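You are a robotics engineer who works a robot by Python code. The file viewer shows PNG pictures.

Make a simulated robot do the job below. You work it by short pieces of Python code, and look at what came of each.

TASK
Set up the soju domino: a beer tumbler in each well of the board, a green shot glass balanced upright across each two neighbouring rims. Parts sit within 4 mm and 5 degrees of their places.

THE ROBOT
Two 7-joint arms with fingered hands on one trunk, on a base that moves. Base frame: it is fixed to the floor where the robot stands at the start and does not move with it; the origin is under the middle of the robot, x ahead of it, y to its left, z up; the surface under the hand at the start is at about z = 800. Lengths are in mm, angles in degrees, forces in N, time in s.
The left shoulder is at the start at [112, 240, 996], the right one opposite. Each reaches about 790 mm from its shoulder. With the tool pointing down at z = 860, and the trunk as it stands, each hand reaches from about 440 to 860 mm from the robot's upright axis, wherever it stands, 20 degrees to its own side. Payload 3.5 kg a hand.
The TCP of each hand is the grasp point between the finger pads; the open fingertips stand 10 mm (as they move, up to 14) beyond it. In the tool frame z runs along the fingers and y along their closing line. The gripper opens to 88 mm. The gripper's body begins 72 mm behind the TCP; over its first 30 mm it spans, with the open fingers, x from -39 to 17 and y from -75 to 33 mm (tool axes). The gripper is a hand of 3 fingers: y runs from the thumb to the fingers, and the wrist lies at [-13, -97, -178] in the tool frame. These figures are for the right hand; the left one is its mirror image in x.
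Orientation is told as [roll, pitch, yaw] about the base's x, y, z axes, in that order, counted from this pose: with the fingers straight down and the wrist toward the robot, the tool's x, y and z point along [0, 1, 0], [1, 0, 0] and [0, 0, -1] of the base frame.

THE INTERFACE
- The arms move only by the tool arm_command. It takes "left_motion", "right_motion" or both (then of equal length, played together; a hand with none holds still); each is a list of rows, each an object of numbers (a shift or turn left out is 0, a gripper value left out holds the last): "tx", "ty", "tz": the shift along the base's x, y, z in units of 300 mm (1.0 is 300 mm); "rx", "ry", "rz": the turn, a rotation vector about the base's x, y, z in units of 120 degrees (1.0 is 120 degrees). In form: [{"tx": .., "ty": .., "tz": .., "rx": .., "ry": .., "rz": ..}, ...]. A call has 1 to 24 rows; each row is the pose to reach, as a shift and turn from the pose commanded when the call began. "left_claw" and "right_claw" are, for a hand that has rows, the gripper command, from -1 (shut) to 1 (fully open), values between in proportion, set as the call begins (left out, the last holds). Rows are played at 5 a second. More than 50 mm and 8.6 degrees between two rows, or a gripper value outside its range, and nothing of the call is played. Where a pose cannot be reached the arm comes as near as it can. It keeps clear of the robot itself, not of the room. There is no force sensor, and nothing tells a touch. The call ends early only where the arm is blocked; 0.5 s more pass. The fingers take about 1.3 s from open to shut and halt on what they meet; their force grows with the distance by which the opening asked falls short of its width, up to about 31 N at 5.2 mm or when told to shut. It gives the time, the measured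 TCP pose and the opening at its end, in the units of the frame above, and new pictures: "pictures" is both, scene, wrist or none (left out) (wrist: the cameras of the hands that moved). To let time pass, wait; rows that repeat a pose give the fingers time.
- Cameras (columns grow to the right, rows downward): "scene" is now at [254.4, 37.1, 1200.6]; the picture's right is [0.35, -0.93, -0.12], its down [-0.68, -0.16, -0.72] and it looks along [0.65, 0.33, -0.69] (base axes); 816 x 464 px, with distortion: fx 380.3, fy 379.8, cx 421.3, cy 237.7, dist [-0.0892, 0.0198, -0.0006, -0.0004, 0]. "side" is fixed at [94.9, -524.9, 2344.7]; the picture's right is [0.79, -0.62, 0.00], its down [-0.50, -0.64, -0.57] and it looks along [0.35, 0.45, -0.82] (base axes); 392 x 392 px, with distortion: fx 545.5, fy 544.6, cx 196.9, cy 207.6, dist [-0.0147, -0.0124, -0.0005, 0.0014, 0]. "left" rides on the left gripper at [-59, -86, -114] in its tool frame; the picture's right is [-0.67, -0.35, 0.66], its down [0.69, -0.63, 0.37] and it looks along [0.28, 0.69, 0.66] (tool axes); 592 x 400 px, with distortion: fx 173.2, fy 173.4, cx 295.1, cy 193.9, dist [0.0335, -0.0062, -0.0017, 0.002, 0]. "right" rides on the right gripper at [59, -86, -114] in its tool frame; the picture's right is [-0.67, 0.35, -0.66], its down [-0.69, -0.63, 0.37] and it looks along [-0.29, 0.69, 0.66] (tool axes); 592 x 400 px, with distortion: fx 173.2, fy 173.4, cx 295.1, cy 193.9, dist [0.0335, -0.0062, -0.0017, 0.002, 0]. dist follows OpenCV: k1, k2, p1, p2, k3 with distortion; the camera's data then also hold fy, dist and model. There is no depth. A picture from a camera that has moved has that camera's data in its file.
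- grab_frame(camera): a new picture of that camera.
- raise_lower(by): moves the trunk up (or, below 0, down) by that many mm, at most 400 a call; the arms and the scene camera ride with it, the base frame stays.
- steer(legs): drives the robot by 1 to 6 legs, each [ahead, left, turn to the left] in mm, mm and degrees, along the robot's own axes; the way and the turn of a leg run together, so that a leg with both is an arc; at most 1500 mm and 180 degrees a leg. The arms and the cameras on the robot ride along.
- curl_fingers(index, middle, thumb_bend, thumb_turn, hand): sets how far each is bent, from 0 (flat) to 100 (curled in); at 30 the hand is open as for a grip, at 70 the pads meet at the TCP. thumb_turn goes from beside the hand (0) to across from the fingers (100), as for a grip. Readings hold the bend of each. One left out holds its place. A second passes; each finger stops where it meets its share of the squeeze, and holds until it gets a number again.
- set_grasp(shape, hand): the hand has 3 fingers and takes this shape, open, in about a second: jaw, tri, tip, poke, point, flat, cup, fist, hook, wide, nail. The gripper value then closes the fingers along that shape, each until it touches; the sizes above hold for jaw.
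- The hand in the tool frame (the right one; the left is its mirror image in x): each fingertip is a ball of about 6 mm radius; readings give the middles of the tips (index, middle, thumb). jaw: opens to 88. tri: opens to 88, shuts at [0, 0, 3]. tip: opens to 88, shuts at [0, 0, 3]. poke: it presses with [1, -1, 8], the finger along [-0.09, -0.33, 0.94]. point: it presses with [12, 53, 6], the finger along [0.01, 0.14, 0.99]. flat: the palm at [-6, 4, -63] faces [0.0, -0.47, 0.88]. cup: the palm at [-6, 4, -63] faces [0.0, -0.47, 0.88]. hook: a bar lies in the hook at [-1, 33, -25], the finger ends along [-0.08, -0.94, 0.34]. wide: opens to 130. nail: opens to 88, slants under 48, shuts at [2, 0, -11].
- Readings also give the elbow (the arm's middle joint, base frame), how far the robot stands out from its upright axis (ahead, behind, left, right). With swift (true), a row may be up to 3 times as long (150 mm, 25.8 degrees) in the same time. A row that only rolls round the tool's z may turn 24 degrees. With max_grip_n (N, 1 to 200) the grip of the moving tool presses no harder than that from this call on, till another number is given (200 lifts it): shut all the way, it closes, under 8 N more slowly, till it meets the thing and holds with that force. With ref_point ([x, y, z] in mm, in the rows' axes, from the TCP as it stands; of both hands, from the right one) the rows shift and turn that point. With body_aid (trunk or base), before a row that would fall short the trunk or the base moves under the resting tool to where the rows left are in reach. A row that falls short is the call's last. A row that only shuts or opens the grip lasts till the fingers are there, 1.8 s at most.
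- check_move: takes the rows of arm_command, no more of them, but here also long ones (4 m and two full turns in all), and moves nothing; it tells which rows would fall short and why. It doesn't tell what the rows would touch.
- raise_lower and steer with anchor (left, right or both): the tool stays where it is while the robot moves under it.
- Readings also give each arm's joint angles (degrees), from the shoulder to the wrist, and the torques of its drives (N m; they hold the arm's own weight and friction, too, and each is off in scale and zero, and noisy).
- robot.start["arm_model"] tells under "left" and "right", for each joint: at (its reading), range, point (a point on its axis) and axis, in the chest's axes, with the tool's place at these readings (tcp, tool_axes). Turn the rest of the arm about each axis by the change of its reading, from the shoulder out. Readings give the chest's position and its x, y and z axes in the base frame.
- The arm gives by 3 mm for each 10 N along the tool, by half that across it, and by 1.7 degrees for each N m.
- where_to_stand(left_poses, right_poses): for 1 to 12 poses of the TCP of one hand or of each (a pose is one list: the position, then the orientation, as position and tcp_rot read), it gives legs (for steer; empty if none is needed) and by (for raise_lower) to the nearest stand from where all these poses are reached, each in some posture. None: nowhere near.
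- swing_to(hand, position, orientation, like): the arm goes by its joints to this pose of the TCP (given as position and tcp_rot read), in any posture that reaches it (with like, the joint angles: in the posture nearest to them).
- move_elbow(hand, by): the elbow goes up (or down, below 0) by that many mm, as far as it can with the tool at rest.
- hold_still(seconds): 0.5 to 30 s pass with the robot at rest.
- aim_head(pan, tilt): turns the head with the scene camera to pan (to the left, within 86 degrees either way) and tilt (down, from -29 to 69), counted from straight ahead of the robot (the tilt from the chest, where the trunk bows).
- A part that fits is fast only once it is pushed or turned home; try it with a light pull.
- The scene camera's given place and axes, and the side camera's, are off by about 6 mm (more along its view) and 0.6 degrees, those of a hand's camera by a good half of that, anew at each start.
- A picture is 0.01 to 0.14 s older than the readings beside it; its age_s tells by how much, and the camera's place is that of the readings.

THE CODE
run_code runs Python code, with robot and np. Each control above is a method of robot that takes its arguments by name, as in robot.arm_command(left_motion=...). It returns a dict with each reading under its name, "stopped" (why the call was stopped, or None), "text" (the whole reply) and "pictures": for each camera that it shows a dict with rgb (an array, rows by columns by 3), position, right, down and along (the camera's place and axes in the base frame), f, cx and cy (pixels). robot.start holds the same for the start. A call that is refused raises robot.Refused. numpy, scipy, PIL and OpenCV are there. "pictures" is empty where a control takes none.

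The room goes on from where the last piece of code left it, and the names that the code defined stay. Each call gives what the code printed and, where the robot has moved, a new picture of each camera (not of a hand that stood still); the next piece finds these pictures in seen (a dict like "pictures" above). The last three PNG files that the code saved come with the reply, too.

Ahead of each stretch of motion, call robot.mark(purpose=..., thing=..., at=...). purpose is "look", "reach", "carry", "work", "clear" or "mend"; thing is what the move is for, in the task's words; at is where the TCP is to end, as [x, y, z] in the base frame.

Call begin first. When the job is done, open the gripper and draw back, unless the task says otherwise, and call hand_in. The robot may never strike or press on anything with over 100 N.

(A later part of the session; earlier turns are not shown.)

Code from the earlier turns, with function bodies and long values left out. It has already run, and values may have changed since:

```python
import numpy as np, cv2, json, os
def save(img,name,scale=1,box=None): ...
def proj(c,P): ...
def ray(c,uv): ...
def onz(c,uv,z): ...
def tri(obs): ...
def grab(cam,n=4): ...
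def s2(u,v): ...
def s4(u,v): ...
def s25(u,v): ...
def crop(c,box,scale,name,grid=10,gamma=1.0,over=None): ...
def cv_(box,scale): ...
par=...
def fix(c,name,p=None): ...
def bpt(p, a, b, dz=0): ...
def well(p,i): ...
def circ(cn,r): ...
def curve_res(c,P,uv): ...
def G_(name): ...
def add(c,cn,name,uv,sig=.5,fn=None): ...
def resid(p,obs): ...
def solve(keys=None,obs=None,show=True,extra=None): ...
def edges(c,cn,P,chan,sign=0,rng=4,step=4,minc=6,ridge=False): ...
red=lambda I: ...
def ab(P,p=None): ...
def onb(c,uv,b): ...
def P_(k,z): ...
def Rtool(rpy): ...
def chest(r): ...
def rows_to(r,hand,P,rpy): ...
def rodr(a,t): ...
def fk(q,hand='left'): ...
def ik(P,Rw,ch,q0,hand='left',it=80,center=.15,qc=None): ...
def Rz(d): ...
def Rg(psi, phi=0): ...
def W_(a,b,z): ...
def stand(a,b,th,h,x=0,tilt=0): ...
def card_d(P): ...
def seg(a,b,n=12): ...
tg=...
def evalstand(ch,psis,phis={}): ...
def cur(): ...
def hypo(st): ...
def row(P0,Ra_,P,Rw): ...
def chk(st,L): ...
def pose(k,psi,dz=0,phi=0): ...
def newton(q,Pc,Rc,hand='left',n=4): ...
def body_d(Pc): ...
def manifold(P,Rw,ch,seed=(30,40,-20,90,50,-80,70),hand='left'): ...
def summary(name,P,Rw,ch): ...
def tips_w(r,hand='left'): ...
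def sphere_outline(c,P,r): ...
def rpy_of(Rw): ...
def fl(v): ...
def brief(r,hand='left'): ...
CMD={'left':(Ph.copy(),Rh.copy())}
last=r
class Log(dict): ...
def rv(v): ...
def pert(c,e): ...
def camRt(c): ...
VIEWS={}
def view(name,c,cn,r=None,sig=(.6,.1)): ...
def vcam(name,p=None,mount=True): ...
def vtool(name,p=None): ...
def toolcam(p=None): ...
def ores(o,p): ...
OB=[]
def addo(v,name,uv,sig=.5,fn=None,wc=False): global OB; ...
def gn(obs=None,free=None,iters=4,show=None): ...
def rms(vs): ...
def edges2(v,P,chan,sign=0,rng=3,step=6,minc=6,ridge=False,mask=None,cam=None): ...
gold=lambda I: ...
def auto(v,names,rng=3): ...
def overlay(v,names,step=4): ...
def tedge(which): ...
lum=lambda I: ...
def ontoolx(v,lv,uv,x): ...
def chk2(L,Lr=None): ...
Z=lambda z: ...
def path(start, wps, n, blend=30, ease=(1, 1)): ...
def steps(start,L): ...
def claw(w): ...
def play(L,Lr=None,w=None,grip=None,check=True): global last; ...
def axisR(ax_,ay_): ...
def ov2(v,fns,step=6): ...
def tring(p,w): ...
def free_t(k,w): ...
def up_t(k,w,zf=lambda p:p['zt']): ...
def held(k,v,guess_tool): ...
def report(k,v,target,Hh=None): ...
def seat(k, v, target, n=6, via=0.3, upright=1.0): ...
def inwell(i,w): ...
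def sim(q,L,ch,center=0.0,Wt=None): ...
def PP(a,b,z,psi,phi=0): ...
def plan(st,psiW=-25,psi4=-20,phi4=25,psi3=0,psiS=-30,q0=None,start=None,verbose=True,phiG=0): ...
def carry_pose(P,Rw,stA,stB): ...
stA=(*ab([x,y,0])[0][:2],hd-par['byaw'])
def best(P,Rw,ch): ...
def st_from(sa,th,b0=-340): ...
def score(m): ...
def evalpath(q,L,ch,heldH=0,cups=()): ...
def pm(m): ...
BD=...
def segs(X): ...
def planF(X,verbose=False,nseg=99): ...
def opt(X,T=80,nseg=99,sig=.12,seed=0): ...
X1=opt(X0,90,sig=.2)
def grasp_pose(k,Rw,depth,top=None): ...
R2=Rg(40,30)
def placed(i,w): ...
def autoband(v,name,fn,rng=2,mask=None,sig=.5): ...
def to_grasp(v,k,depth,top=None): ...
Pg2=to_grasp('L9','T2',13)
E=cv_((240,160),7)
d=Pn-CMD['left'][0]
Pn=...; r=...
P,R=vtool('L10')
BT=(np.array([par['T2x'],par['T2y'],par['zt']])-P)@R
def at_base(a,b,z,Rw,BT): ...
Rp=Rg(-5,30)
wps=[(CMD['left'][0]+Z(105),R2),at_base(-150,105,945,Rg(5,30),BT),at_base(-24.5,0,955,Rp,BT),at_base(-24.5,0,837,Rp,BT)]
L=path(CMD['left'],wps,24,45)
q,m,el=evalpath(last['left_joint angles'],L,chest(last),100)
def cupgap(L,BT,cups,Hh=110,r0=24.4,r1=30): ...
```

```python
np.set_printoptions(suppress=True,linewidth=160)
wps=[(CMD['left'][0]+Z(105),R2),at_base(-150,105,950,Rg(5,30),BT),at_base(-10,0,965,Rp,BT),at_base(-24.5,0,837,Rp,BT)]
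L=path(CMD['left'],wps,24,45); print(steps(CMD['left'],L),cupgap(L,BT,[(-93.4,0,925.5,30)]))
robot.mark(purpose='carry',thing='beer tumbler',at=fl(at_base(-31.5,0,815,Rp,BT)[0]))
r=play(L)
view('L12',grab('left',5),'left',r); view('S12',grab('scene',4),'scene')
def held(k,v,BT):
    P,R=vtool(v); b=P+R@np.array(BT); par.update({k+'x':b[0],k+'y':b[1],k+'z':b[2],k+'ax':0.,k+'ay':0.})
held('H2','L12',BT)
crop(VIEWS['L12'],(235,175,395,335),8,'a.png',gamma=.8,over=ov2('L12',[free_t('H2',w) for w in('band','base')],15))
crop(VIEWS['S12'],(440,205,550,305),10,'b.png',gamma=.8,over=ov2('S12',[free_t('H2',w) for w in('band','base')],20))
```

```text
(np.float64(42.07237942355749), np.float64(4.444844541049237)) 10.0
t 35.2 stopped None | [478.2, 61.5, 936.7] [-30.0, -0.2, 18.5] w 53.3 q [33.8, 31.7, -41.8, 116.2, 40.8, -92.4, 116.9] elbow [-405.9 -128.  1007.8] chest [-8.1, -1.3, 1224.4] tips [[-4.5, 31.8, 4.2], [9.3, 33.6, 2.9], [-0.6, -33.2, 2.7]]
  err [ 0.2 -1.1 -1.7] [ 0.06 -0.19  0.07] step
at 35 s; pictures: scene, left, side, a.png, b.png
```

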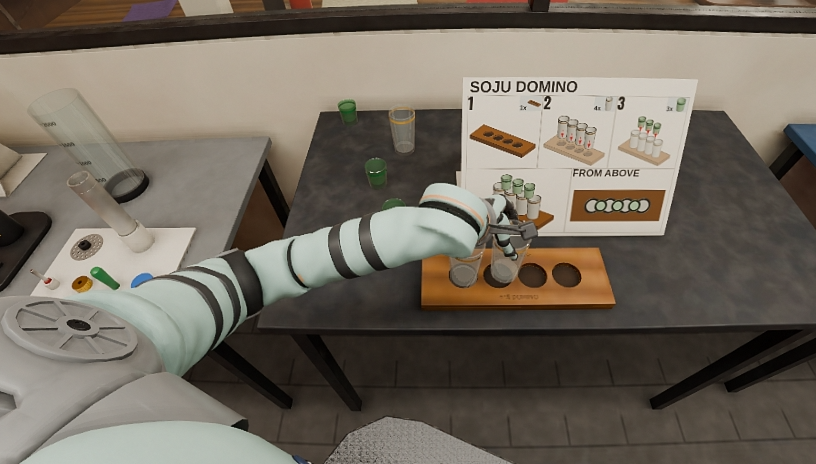

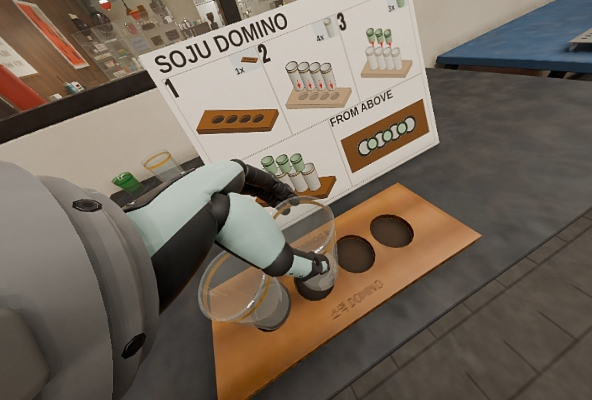

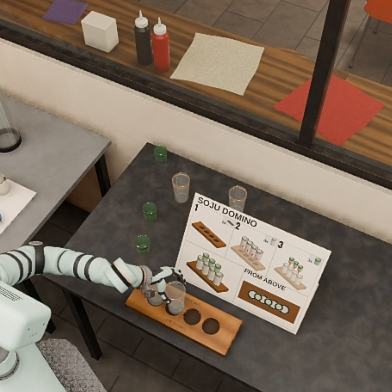

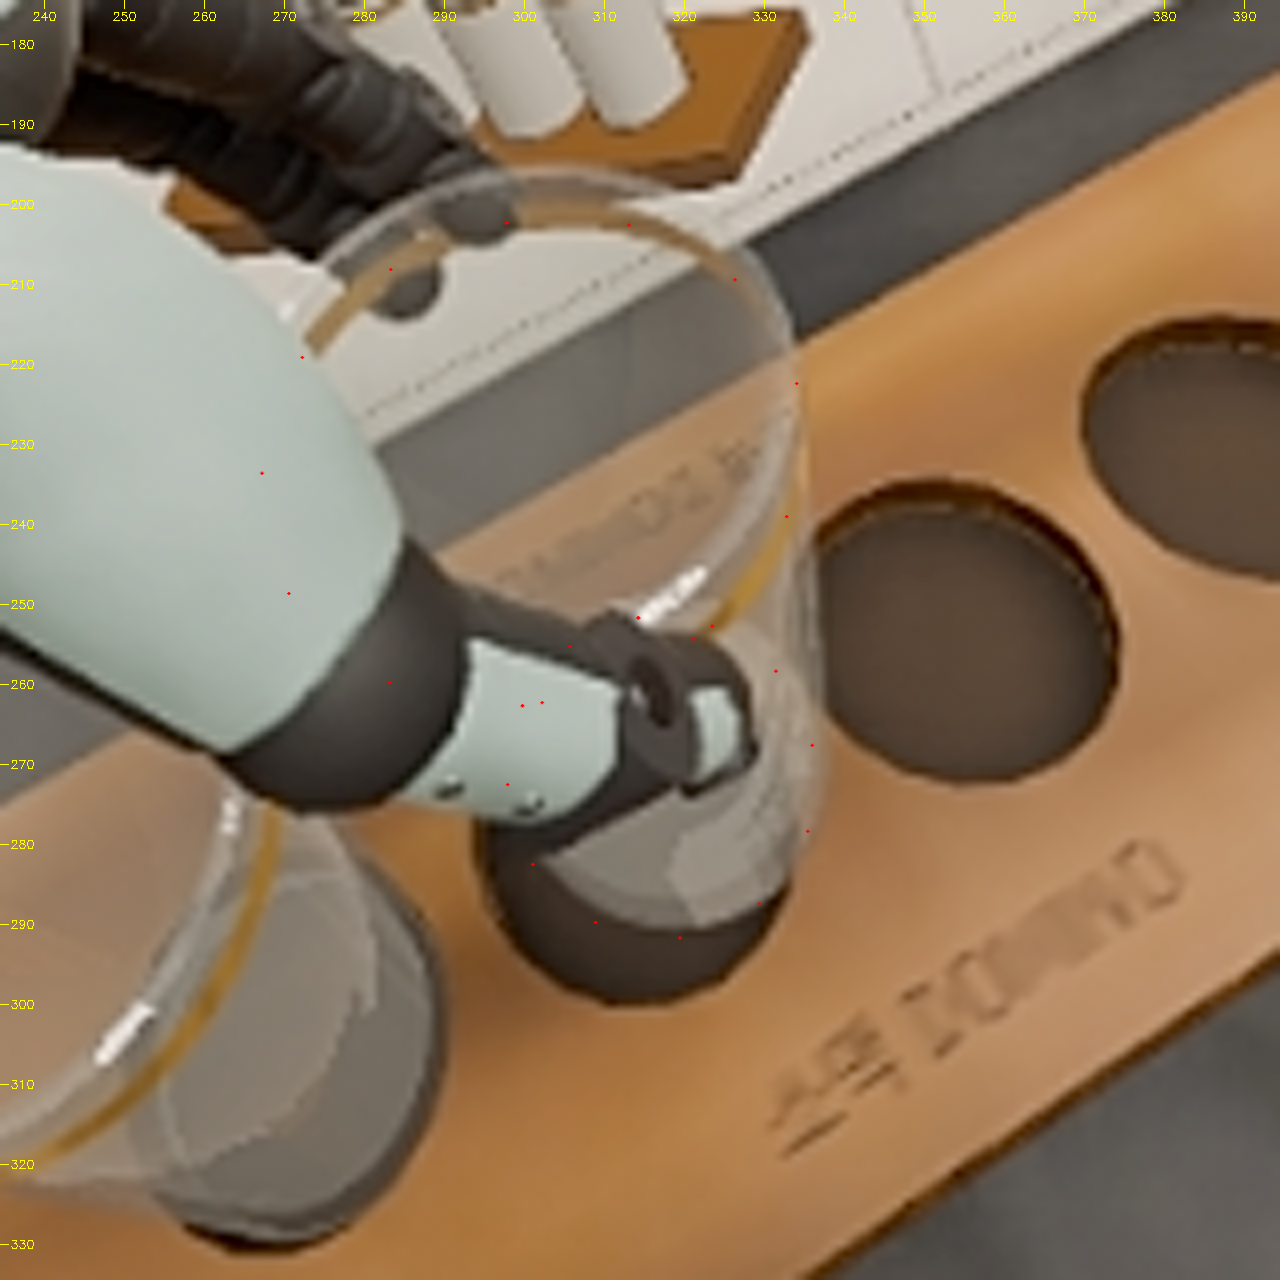

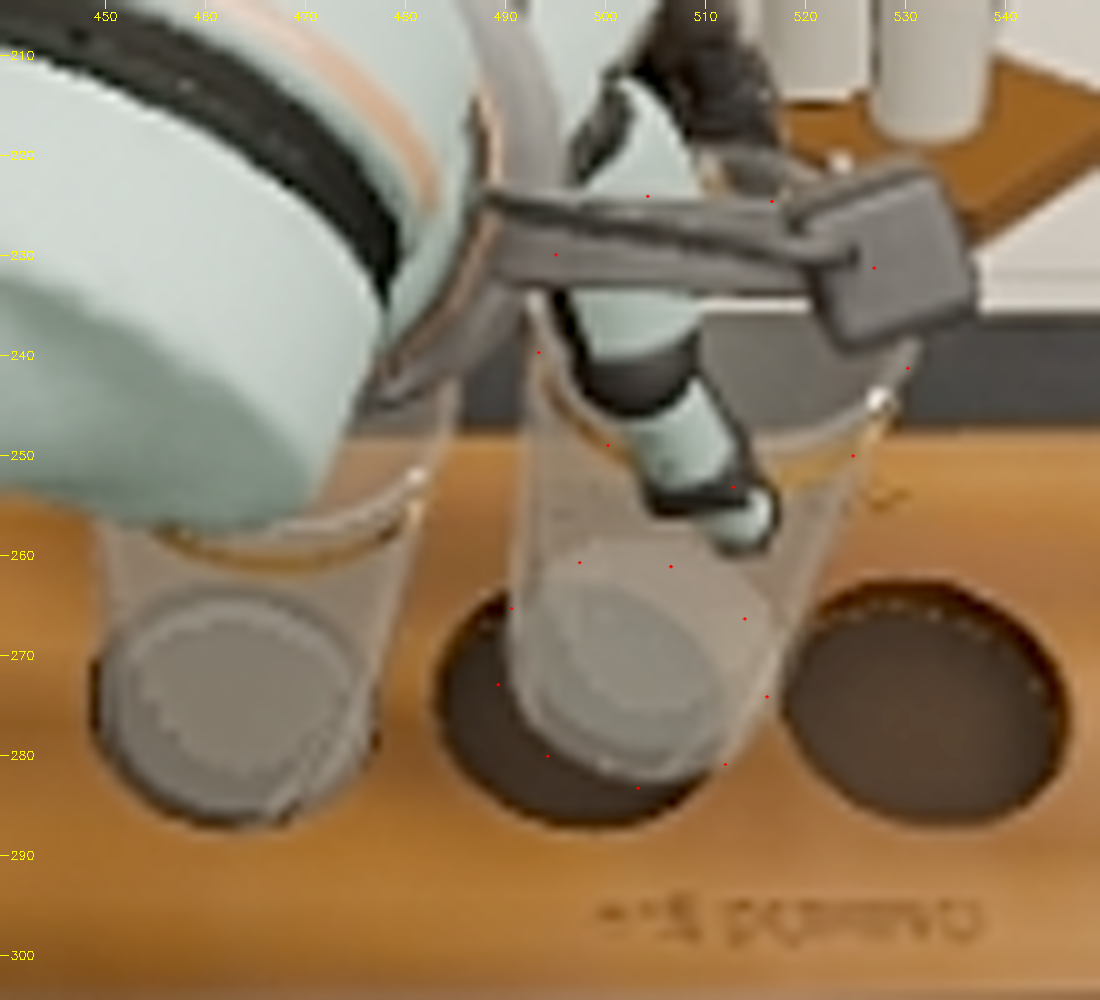

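```python
E=cv_((235,175),8); Fb=cv_((440,205),10)
addo('L12','H2.band',E([313,340,350,296,420,243,540,214,600,214,660,229,720,262,785,525,755,580,720,622]),.5,free_t('H2','band'))
addo('L12','H2.rim',E([345,245,410,203,480,180,560,173,640,183,783,420,755,505,675,592]),.7,free_t('H2','rim'))
addo('L12','H2.base',E([550,865,590,903,640,925,690,929,740,915,785,880]),.5,free_t('H2','base'))
addo('S12','H2.band',Fb([553,392,585,432,622,460,790,482,830,468]),.5,free_t('H2','band'))
addo('S12','H2.base',Fb([512,680,530,725,570,760,620,780,665,782,705,765]),.5,free_t('H2','base'))
addo('L12','P1.band',E([273,820,257,900,215,1000,150,1085,60,1148]),.5,placed(1,'band'))
addo('L12','W2.top',E([472,840,485,905,525,965,580,998,640,1006,700,993,760,950,792,890]),.5); addo('S12','W2.top',Fb([495,598,450,640,433,700,465,775,530,818,595,830,660,818]),.5)
for it,rng in enumerate([3,1.5]):
    auto('L12',['W4.top','EN.top','ER.top','EL.top'],rng); auto('S12',['W4.top','EN.top','EL.top','ER.top','T3.band'],rng)
    e=edges2('L12',G_('W3.top')(par),red,rng=rng,step=9); addo('L12','W3.top',e[e[:,0]>340],.6)
    gn(iters=3,show=(lambda k:k[0] in 'PH' or k[:4] in('vL12','left') or k in('dw','zt','bz','bx','by')) if it else None)
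rms(['L12','S12']); report('H2','L12',well(par,2))
```

```text
cost 417 2784 H 110.24±0.4; H1ax -0.84±0.2; H1ay -1.18±0.2; H1x 449.53±0.6; H1y 125.22±0.5; H1z 836.36±0.9; H2ax -1.11±0.3; H2ay -1.06±0.3; H2x 478.60±0.7; H2y 60.37±0.6; H2z 837.52±0.9; P1a 1.15±0.3; P1b -0.51±0.4; bx 486.91±0.6; by 40.16±0.4; bz 824.44±0.6; dw 9.12±0.3; left0 -1.49±0.3; left1 0.75±0.3; left2 1.55±0.6; left3 0.28±0.1; left4 0.23±0.1; left5 -0.01±0.1; vL12_0 -0.35±0.4; vL12_1 -0.43±0.4; vL12_2 -0.65±0.4; vL12_3 0.02±0.1; vL12_4 -0.03±0.1; vL12_5 0.03±0.1; zt 800.20±0.6
L12 H2.band 10 0.27 | L12 H2.rim 8 0.45 | L12 H2.base 6 0.07 | S12 H2.band 5 0.28 | S12 H2.base 6 0.36 | L12 P1.band 5 0.26 | L12 W2.top 8 0.30 | S12 W2.top 7 0.13 | L12 W4.top 20 0.11 | L12 EN.top 9 0.22 | L12 ER.top 10 0.08 | L12 EL.top 9 0.52 | S12 W4.top 20 0.14 | S12 EN.top 10 0.09 | S12 EL.top 8 0.11 | S12 ER.top 10 0.09 | S12 T3.band 20 0.16 | L12 W3.top 15 0.12
tool [478.3  62.  937.8] base [478.6  60.4 837.5] in tool [48.7 -0.6 87.7] top in tool [-4.1 -1.5 -9.1] lean -1.11 -1.06 target-base [ -4.2   8.7 -13.1] sig [np.float64(0.7), np.float64(0.6), np.float64(0.9), np.float64(0.3), np.float64(0.3)]
at 35 s; pictures: none, as the robot has not moved
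```

```python
tgt=bpt(par,-31.5+.4,0,-9.6)
L=seat('H2','L12',tgt,n=9,via=.2); print([ (p-L[-1][0]).round(1).tolist() for p,_ in L])
r=play(L)
view('L13',grab('left',5),'left',r); view('S13',grab('scene',4),'scene')
crop(VIEWS['L13'],(215,175,375,335),7,'a.png',gamma=.8,over=ov2('L13',[G_('W2.top'),inwell(2,'rim'),inwell(2,'band'),placed(1,'band')],9))
crop(VIEWS['S13'],(440,205,550,305),9,'b.png',gamma=.8,over=ov2('S13',[G_('W2.top'),inwell(2,'band'),placed(1,'band')],15))
```

```text
[[2.0, -5.8, 22.3], [1.3, -3.8, 20.8], [0.3, -1.0, 18.5], [0.0, 0.0, 15.1], [0.0, 0.0, 11.1], [0.0, 0.0, 7.1], [0.0, 0.0, 3.3], [0.0, 0.0, 0.7], [0.0, 0.0, 0.0]]
t 37.4 stopped None | [475.6, 69.3, 915.1] [-28.4, 0.5, 18.5] w 53.9 q [32.8, 32.6, -43.6, 114.6, 39.3, -90.2, 116.4] elbow [-411.4 -129.4 1006.5] chest [-8.0, -1.3, 1224.0] tips [[-4.5, 31.8, 4.2], [9.0, 31.9, 2.8], [-0.9, -32.6, 3.4]]
  err [-0.2  0.3 -0.6] [ 0.25 -0.08  0.06] step
at 37 s; pictures: scene, left, side, a.png, b.png
```

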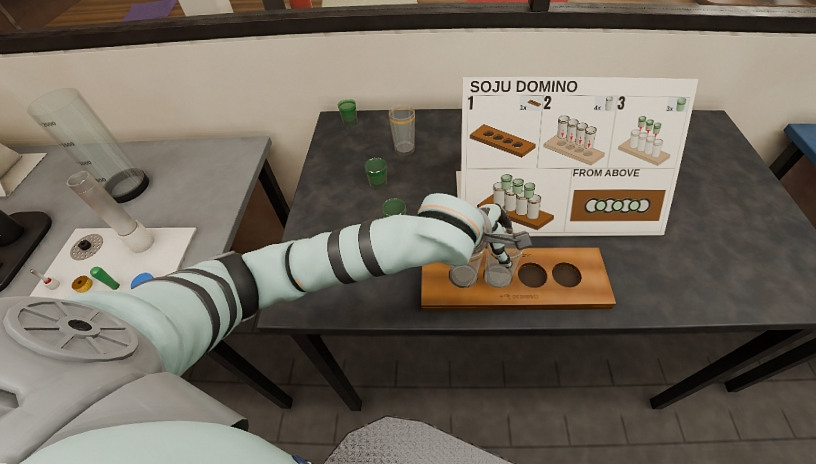

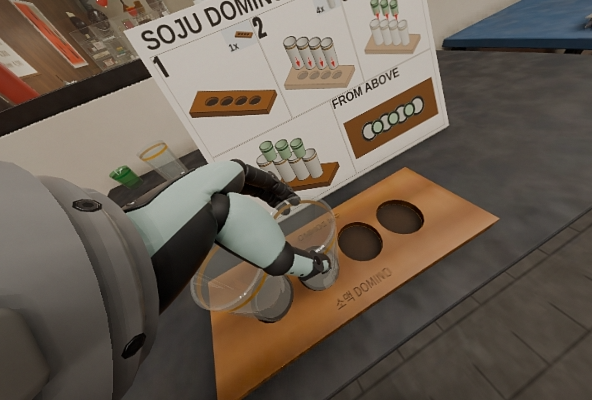

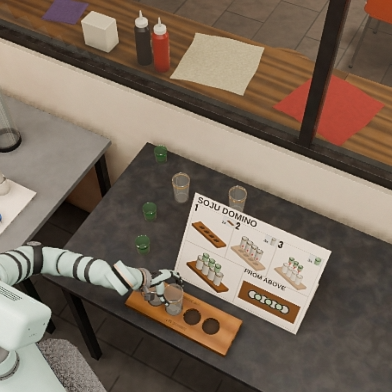

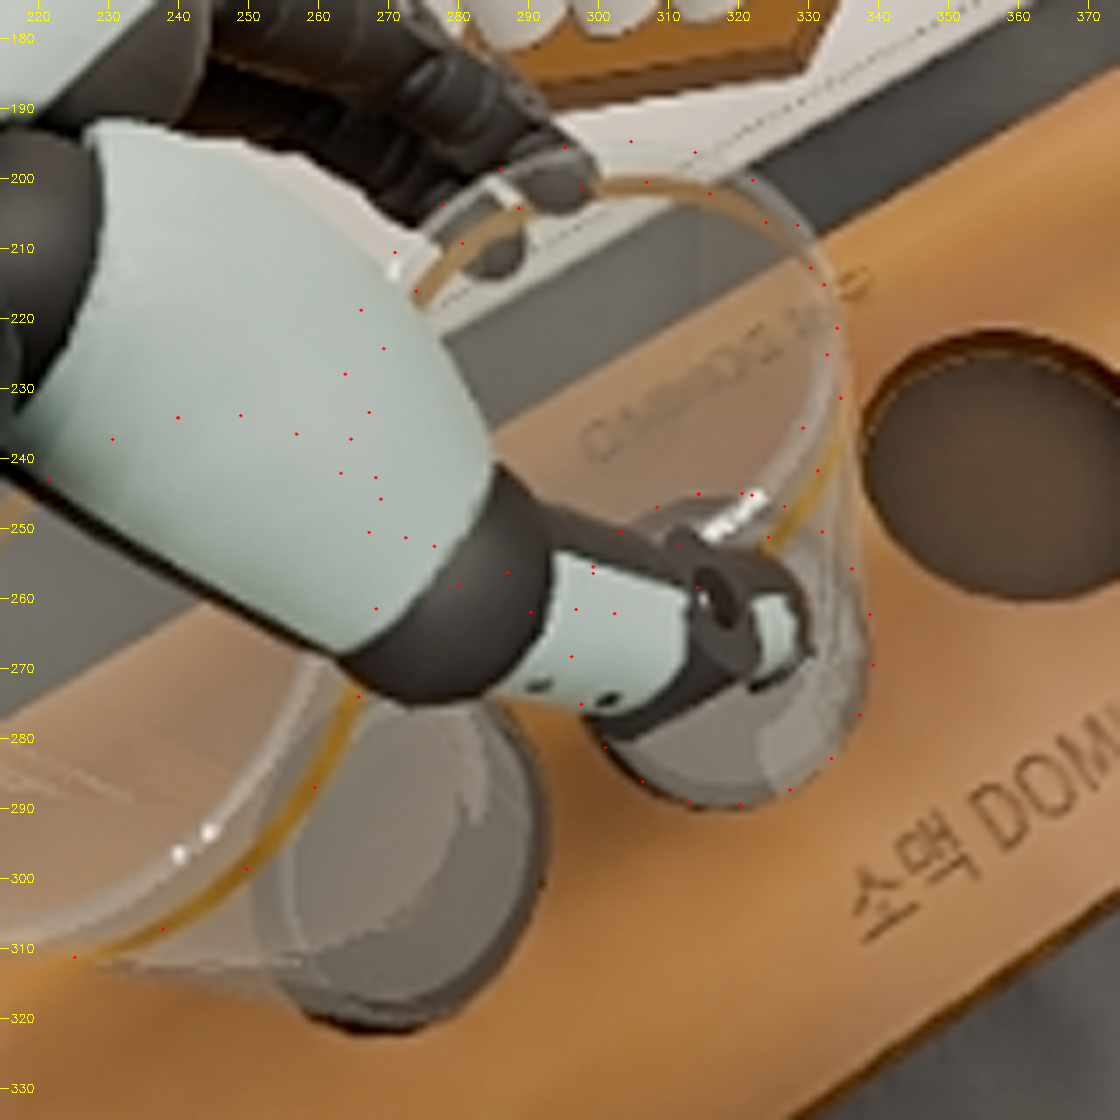

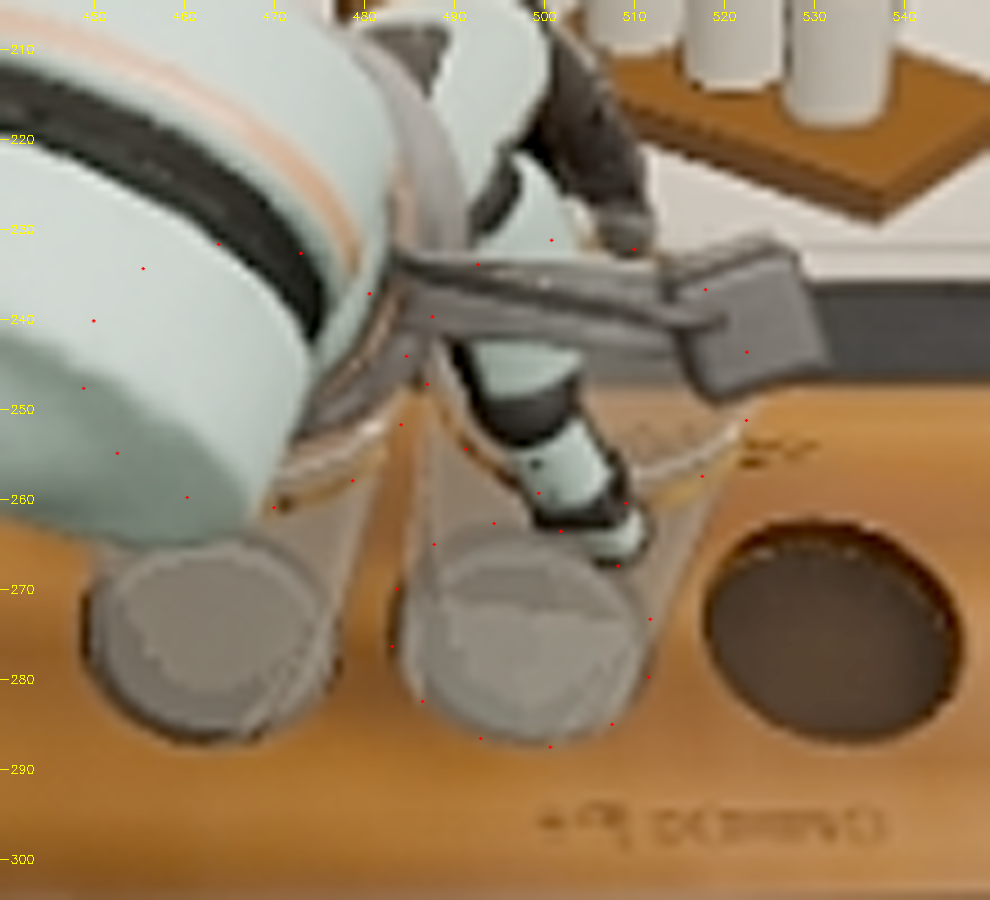

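```python
robot.mark(purpose='clear',thing='beer tumbler',at=fl(CMD['left'][0]))
r=play([CMD['left']],w=80,check=False)
view('L14',grab('left',4),'left',r); view('D14',grab('side',4),'side',sig=(.1,.01))
crop(VIEWS['S13'],(290,390,560,464),5,'a.png',gamma=.6,grid=20)
crop(VIEWS['D14'],(20,310,130,392),9,'b.png',gamma=.6,grid=20)
crop(VIEWS['L14'],(215,175,375,335),6,'c.png',gamma=.8,over=ov2('L14',[G_('W2.top'),inwell(2,'rim'),inwell(2,'band'),placed(1,'band')],9))
```

```text
t 38.7 stopped None | [476.0, 69.5, 914.7] [-28.4, 0.5, 18.5] w 80.3 q [32.8, 32.6, -43.6, 114.5, 39.3, -90.1, 116.3] elbow [-411.4 -129.4 1006.5] chest [-8.2, -1.3, 1224.0] tips [[-4.5, 45.9, 3.3], [9.0, 45.1, 3.0], [-0.8, -46.2, 2.1]]
  err [ 0.2  0.5 -1. ] [ 0.25 -0.08  0.06] step
at 39 s; pictures: scene, left, side, a.png, b.png, c.png
```

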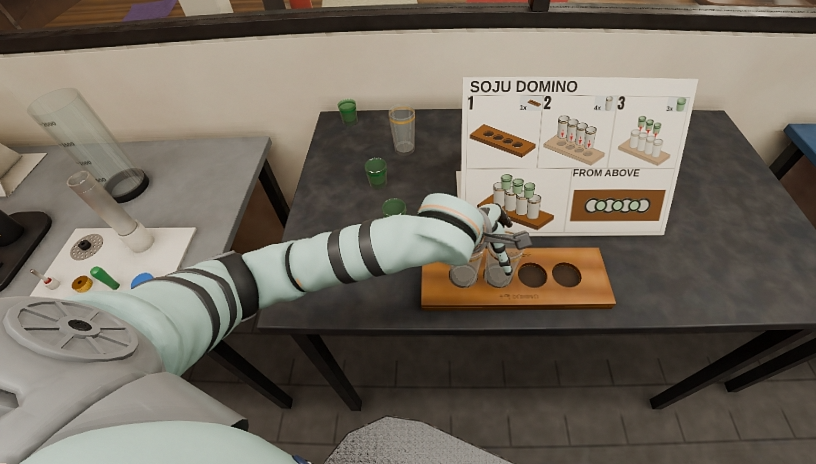

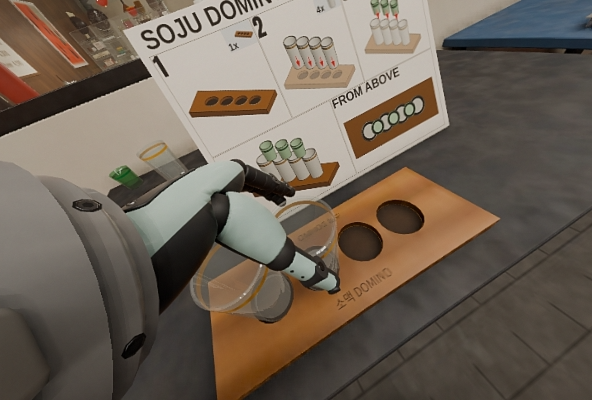

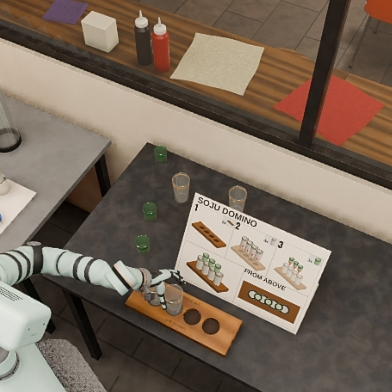

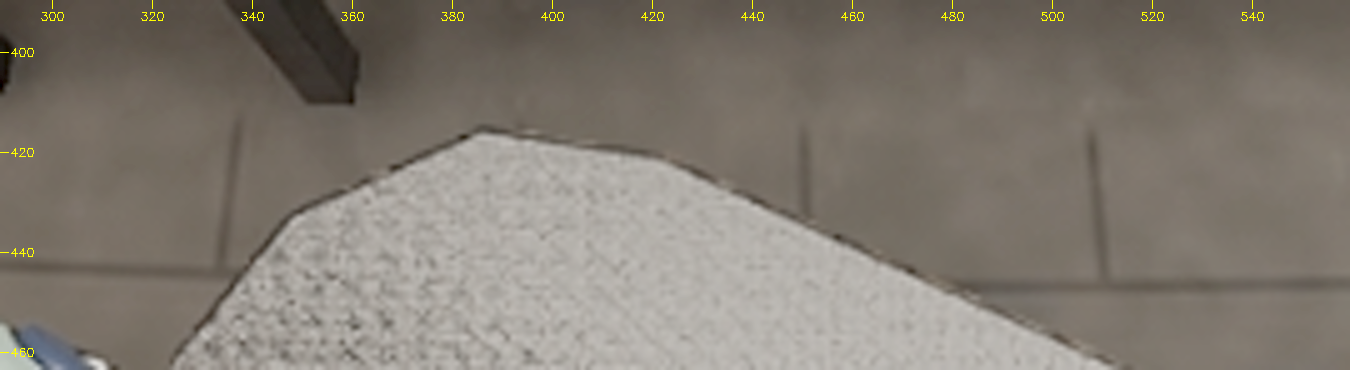

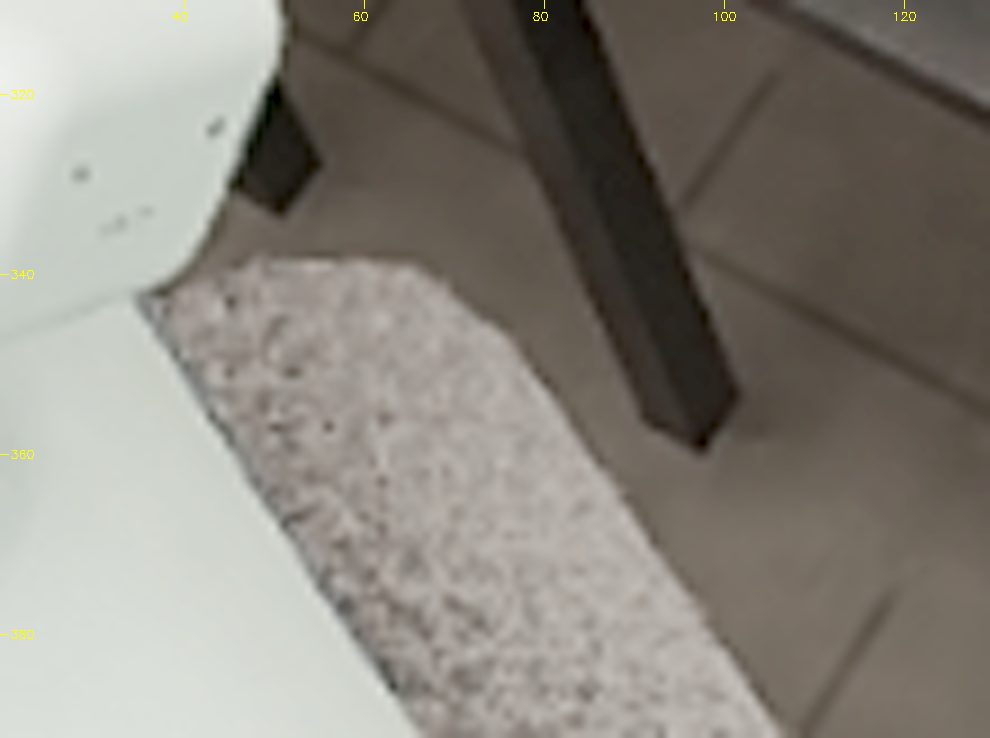

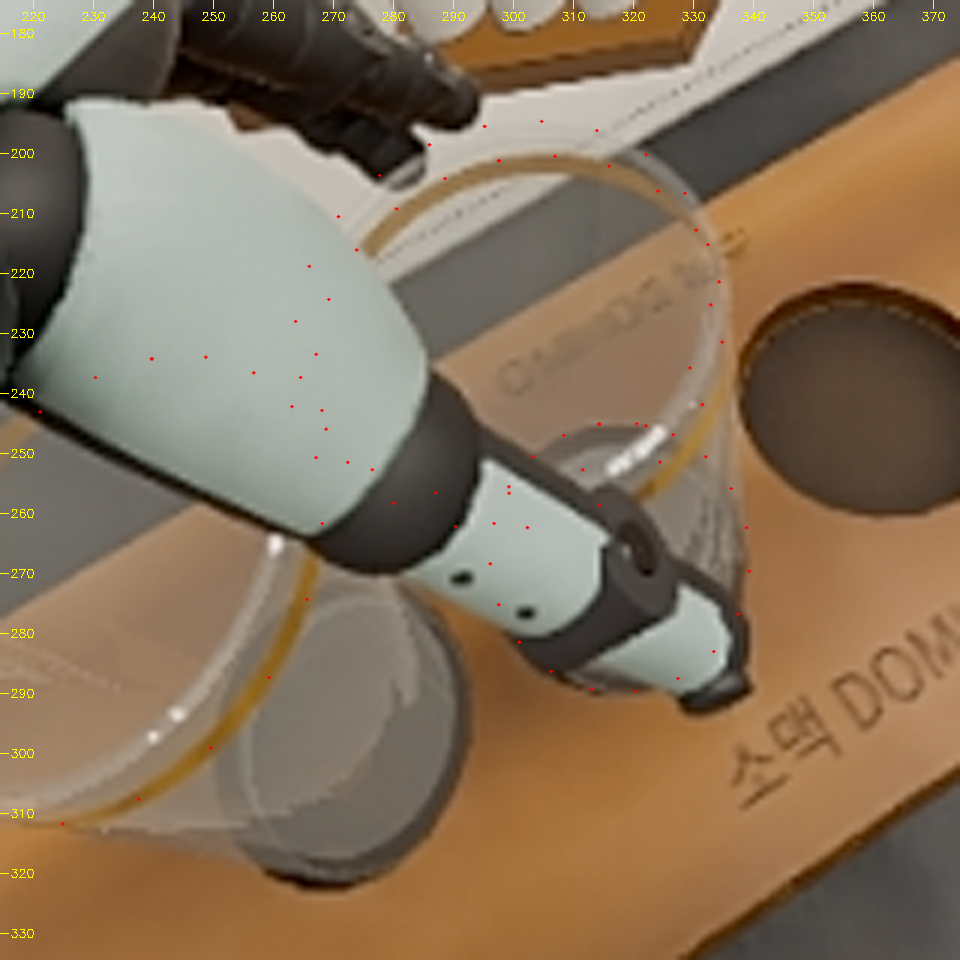

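```python
Aa_=cv_((290,390),5); Bb_=cv_((20,310),9)
SL=[]
for u,v in [((293,213),(262,260)),((482,130),(412,262)),((660,158),(510,338))]:
    P,e=tri([(vcam('S13'),Aa_(u)[0]),(vcam('D14'),Bb_(v)[0])]); print(P.round(),e); SL.append(P)
SL=np.array(SL)-[1,-.4,0]
for th in [35,40,45,50]: print(th,(SL[:,:2]@[np.cos(np.radians(th)),np.sin(np.radians(th))]).max().round())
```

```text
[125. 149. 958.] [array([-0.3,  0.9]), array([ 0.3, -0.3])]
[158. 117. 967.] [array([-0. ,  0.1]), array([ 0., -0.])]
[169.  77. 970.] [array([-0.,  0.]), array([ 0., -0.])]
35 196.0
40 196.0
45 194.0
50 194.0
at 39 s; pictures: none, as the robot has not moved
```

```python
qW2=np.array(last['left_joint angles']); poseW2=CMD['left']; chA=chest(last)
BD.update(w3=(-22,10),w4=(-18,10),s3=(-28,10),s2=(-28,10),s1=(-28,10),b0=(-350,-328),f3=(0,30),f4=(20,40),fg3=(0,32),fg2=(0,30),fg1=(0,30))
def planF(X,verbose=False,nseg=99):
    st=st_from(X['sa'],X['th'],X['b0']); ch=stand(*st,216.3,-8.2,3.8)
    hov=PP(tg['T3'][0],tg['T3'][1]-40,1000,X['p3'],X['f3']); hA=carry_pose(*hov,st,stA)
    L=path(poseW2,[(poseW2[0]+Z(80),poseW2[1]),hA],8,50); q,m,el=evalpath(qW2,L,chA); sc_=[score(m)]
    if verbose: print('stand',np.round(st),'hover at A',ab(hA[0]),q.round(),pm(m))
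    cups={k:(tg[k][0],tg[k][1],911 if k[0]=='T' else 856) for k in ['T3','T4','G1','G2','G3']}; cups['T1']=(-94.5,0,925); cups['T2']=(-31.5,0,925); cur_=hov
    for name,wps,H_,upd in segs(X)[:nseg]:
        L=path(cur_,wps,4 if name=='toT3' else 13,50,ease=(0,0)); q,m,el=evalpath(q,L,ch,H_,list(cups.values())); cur_=wps[-1]; sc_.append(score(m))
        if upd: cups[upd[0]]=upd[1]
        if verbose: print(f'{name:6s}',q.round().astype(int),el.astype(int),pm(m))
    sc_=np.array(sc_); return -6*np.log(np.exp(-sc_/6).sum())
X2={k:float(np.clip(v,*BD[k])) for k,v in dict(X1,b0=-335).items()}
X2=opt(X2,170,sig=.15,seed=1); print({k:round(v) for k,v in X2.items()}); planF(X2,True)
```

```text
410 10.501839880187557
{'sa': -436, 'th': -42, 'f3': 17, 'p3': 25, 'w3': -22, 'f4': 40, 'p4': 5, 'w4': -18, 'fg3': 19, 'pg3': 41, 's3': -25, 'fg2': 14, 'pg2': 11, 's2': -28, 'fg1': 10, 'pg1': -60, 's1': -28, 'pv': -19, 'va': -201, 'vb': 173, 'vz': 981, 'v2a': -90, 'v2b': 81, 'v2z': 1004, 'pu': -22, 'ub': 60, 'b0': -336}
stand [-280. -336.  -42.] hover at A [[-306.4  200.6 1000. ]] [  36.   52.  -17.   98.   62. -118.  132.] mg=40 j=7 j4=58 j2=53 err=0 elz=1010 card=223 body=96 hand=82 wall=338 cup=999
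toT3   [ 34  48 -24  81  46 -92 121] [-472  104 1064] mg=45 j=7 j4=66 j2=54 err=0 elz=1064 card=91 body=127 hand=62 wall=150 cup=124
T3>W3  [  49   21  -59  105   49 -113  136] [-318   58 1035] mg=26 j=6 j4=27 j2=43 err=0 elz=1035 card=103 body=77 hand=28 wall=153 cup=82
toT4   [ 56  31 -32  36  42 -35  85] [-331  106 1093] mg=34 j=7 j4=21 j2=38 err=0 elz=1045 card=34 body=79 hand=30 wall=104 cup=113
T4>W4  [ 44  18 -56  98  25 -83 136] [-324   37 1012] mg=35 j=7 j4=24 j2=36 err=0 elz=1012 card=49 body=68 hand=32 wall=108 cup=47
toG3   [ 43  53 -37  38  47 -57 108] [-461  127 1102] mg=36 j=7 j4=23 j2=28 err=0 elz=1021 card=175 body=72 hand=25 wall=38 cup=86
G3>S3  [  59   22  -58  104   58 -112  135] [-288   76 1079] mg=34 j=7 j4=31 j2=29 err=0 elz=1079 card=166 body=83 hand=35 wall=40 cup=123
toG2   [ 18  65 -38 108  43 -82 131] [-578   82 1094] mg=31 j=7 j4=32 j2=33 err=0 elz=1087 card=172 body=86 hand=38 wall=264 cup=115
G2>S2  [  55   30  -58  117   64 -120  139] [-329   96 1076] mg=31 j=7 j4=33 j2=31 err=0 elz=1077 card=181 body=96 hand=32 wall=264 cup=139
toG1   [ 18  73 -46 116  56 -40  50] [-595   86 1127] mg=28 j=7 j4=27 j2=26 err=0 elz=1090 card=184 body=98 hand=43 wall=400 cup=126
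G1>S1  [  51   35  -58  129   73 -133  146] [-365  104 1071] mg=21 j=7 j4=21 j2=25 err=0 elz=1071 card=207 body=105 hand=51 wall=400 cup=153
at 39 s; pictures: none, as the robot has not moved
```

```python
stF=(-277,-332,-43)
X=X2
hov=PP(tg['T3'][0]-5,tg['T3'][1]-30,1000,20,18); hA=carry_pose(*hov,stF,stA)
L=path(CMD['left'],[(CMD['left'][0]+Z(80),CMD['left'][1]),hA],15,50)
q,m,el=evalpath(last['left_joint angles'],L,chest(last)); print(steps(CMD['left'],L),q.round(),pm(m))
x,y,hd=last['robot x, y, heading']
dW=W_(stF[0],stF[1],0)-[x,y,0]; dB=Rz(hd).T@dW; dth=par['byaw']+stF[2]-hd; t_=np.radians(dth)
V=np.array([[np.sin(t_),-(1-np.cos(t_))],[1-np.cos(t_),np.sin(t_)]])/t_
leg=[*np.linalg.solve(V,dB[:2]),dth]; print(dB,leg)
robot.mark(purpose='reach',thing='beer tumbler',at=fl(hov[0]))
r=play(L)
view('S15',grab('scene',4),'scene'); view('L15',grab('left',4),'left',r)
```

```text
(np.float64(39.99614977021765), np.float64(5.039347134955326)) [  31.   56.  -15.  100.   62. -109.  125.] mg=45 j=7 j4=56 j2=49 err=0 elz=1007 card=249 body=96 hand=85 wall=337 cup=999
[ 70.28596233 163.0603754    0.        ] [np.float64(42.20539263855985), np.float64(173.33872132889698), np.float64(-19.26742042221457)]
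t 42.8 stopped None | [537.8, 424.0, 999.5] [-17.8, 0.2, 62.5] w 80.7 q [30.7, 56.0, -13.8, 101.1, 62.2, -110.5, 125.1] elbow [-520.  -113.1 1086.5] chest [-7.8, -0.1, 1223.7] tips [[-4.5, 45.9, 3.3], [8.7, 45.5, 2.7], [0.0, -47.2, 1.7]]
  err [-0.5  0.2 -0.5] [-0.09  0.27 -0.19] step
at 43 s; pictures: scene, left, side
```

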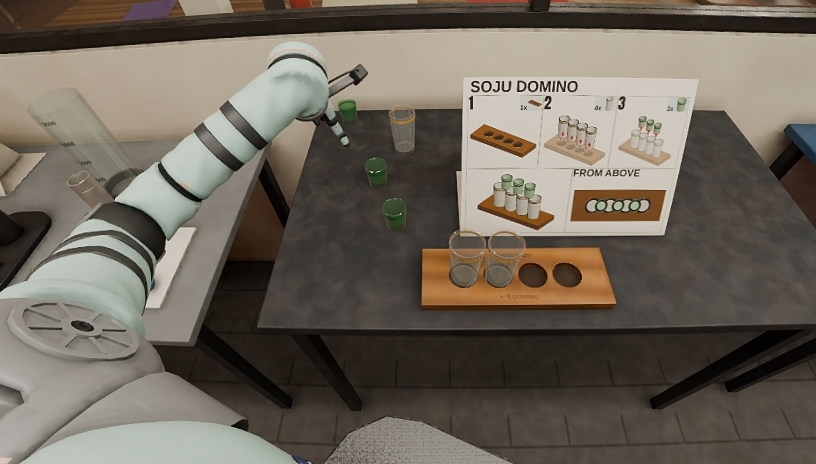

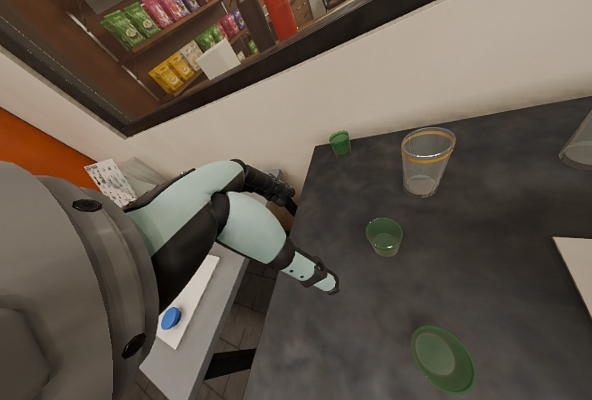

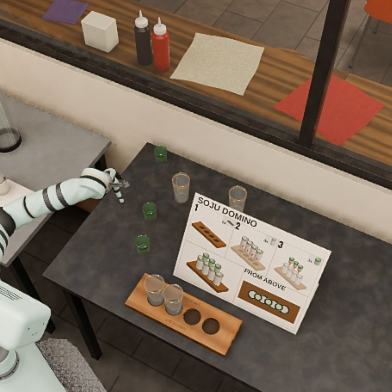

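```python
before=last
r=robot.steer(legs=[[round(float(a),1) for a in leg]]); last=r
print(r['text'])
x,y,hd=r['robot x, y, heading']; print(ab([x,y,0]),hd-par['byaw'])
```

```text
t: 44.8
left_position: [721.3, 385.2, 999.1]
left_tcp_rot: [-17.9, 0.2, 43.2]
left_gripper_width: 80.7
left_shape: jaw
left_bend: [33.0, 34.0, 33.0, 98.0]
left_fingertips: [[-4.5, 45.9, 3.3], [8.7, 45.5, 2.7], [0.0, -47.2, 1.7]]
left_joint angles: [30.7, 56.0, -13.8, 101.1, 62.2, -110.4, 125.1]
left_joint torques: [9.8, 8.62, 4.82, 3.26, -0.17, -0.05, 0.09]
left_elbow: [396.3, 550.0, 1086.2]
right_position: [273.6, -254.3, 1171.2]
right_tcp_rot: [0.0, 0.2, -19.4]
right_gripper_width: 87.6
right_shape: jaw
right_bend: [30.0, 30.0, 30.0, 97.0]
right_fingertips: [[5.6, 49.1, 1.9], [-9.7, 50.4, 3.1], [0.0, -49.9, 1.1]]
right_joint angles: [143.4, 123.6, -117.8, 143.8, -121.3, 88.9, -157.7]
right_joint torques: [3.8, -5.41, 4.67, -1.63, -0.21, -0.21, -0.05]
right_elbow: [-85.4, -340.0, 1289.0]
trunk travel left (down, up): [-299.0, 155.0]
robot x, y, heading: [73.1, 166.7, -19.5]
stands out: [575.0, 261.0, 549.0, 598.0]
chest position: [64.7, 168.0, 1223.9]
chest axes: [[0.9412, -0.3311, -0.0674], [0.3318, 0.9434, -0.0014], [0.064, -0.021, 0.9977]]
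head pan, tilt: [24.0, 49.9]
[[-280.7 -329.4    0. ]] -42.93257957778543
at 45 s; pictures: scene, right, left, side
```

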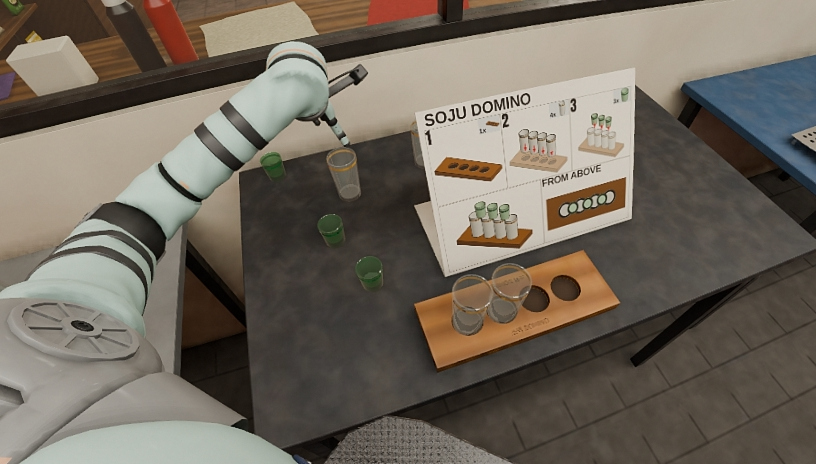

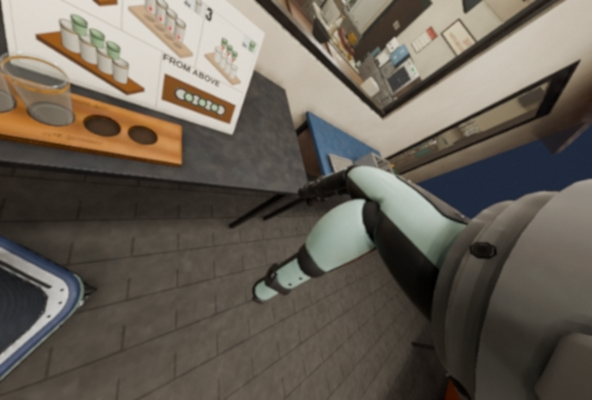

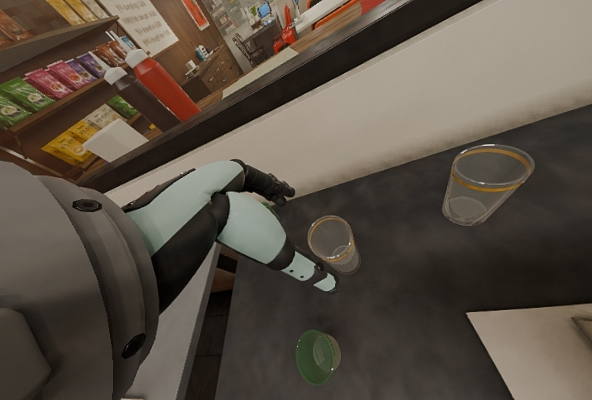

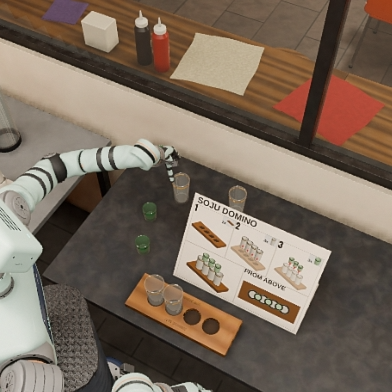

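```python
x0,y0,h0=before['robot x, y, heading']; x1,y1,h1=last['robot x, y, heading']
for hnd in CMD:
    P,R=CMD[hnd]; dR=Rz(h1-h0); CMD[hnd]=(dR@(P-[x0,y0,0])+[x1,y1,0],dR@R)
print(CMD['left'][0],rpy_of(CMD['left'][1]))
print(robot.check_move(left_motion=[dict(tx=0.1)])['text'], tips_w(last).round())
view('L16',grab('left',4),'left',last,sig=(3,.4)); view('S16',grab('scene',4),'scene',sig=(3,.4))
par.update(P2a=0.,P2b=0.)
for it,rng in enumerate([4,1.5]):
    auto('L16',['T3.band','T4.band'],rng); auto('S16',['W4.top','EN.top','EL.top','ER.top','T3.band'],rng)
    auto('S15',['W4.top','EN.top','EL.top','ER.top','T3.band'],2); auto('L15',['T3.band'],2)
    for v in ['S15','S16']:
        for i in (1,2): autoband(v,f'P{i}.band',placed(i,'band'),rng=min(rng,2))
    gn(obs=[o for o in OB if o['v'] in('L16','S16','S15','L15')],free=lambda k:k[:4] in('vL16','vS16','vS15','vL15') or k[:2]=='P2',show=(lambda k:True) if it else None)
rms(['L16','S16'])
for v in ['L16','S16']: print(v,(vcam(v)['position']-vcam(v,dict(par,**{f'v{v}_{i}':0 for i in range(6)}))['position']).round(1))
crop(VIEWS['L16'],(270,130,550,400),4,'a.png',gamma=.7,over=ov2('L16',[up_t(k,w) for w in('rim','base') for k in('T3','T4')]+[G_('G2.rim')],9),grid=20)
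```

```text
[ 720.01486926  390.57943536 1000.        ] [-18.0, 0.0, 43.49338937037166]
every row is in reach
left fingertips at the last pose, as now bent (base frame): [[788.0, 412.0, 998.0], [778.0, 422.0, 994.0], [716.0, 352.0, 998.0]] [[758. 413. 997.]
 [749. 422. 994.]
 [687. 353. 998.]]
cost 37 281 P2a 0.74±0.3; P2b -1.65±0.2; vL15_0 -0.16±0.5; vL15_1 -0.02±0.4; vL15_2 0.15±0.5; vL15_3 -0.01±0.1; vL15_4 -0.04±0.1; vL15_5 -0.00±0.1; vL16_0 -0.05±1.0; vL16_1 -0.76±1.3; vL16_2 0.20±0.9; vL16_3 -0.19±0.3; vL16_4 -0.15±0.2; vL16_5 0.03±0.1; vS15_0 -0.04±0.5; vS15_1 0.06±0.5; vS15_2 0.07±0.4; vS15_3 -0.00±0.0; vS15_4 0.01±0.0; vS15_5 -0.01±0.0; vS16_0 1.90±1.0; vS16_1 0.30±1.2; vS16_2 0.01±0.6; vS16_3 0.02±0.1; vS16_4 -0.13±0.1; vS16_5 -0.02±0.1
L16 T3.band 20 0.22 | L16 T4.band 20 0.10 | S16 W4.top 20 0.13 | S16 EN.top 10 0.09 | S16 EL.top 10 0.26 | S16 ER.top 10 0.10 | S16 T3.band 20 0.16 | S16 P1.band 18 0.22 | S16 P2.band 18 0.28
L16 [0.7 0.2 0.3]
S16 [-0.1 -1.9 -0.2]
at 45 s; pictures: scene, side, a.png
```

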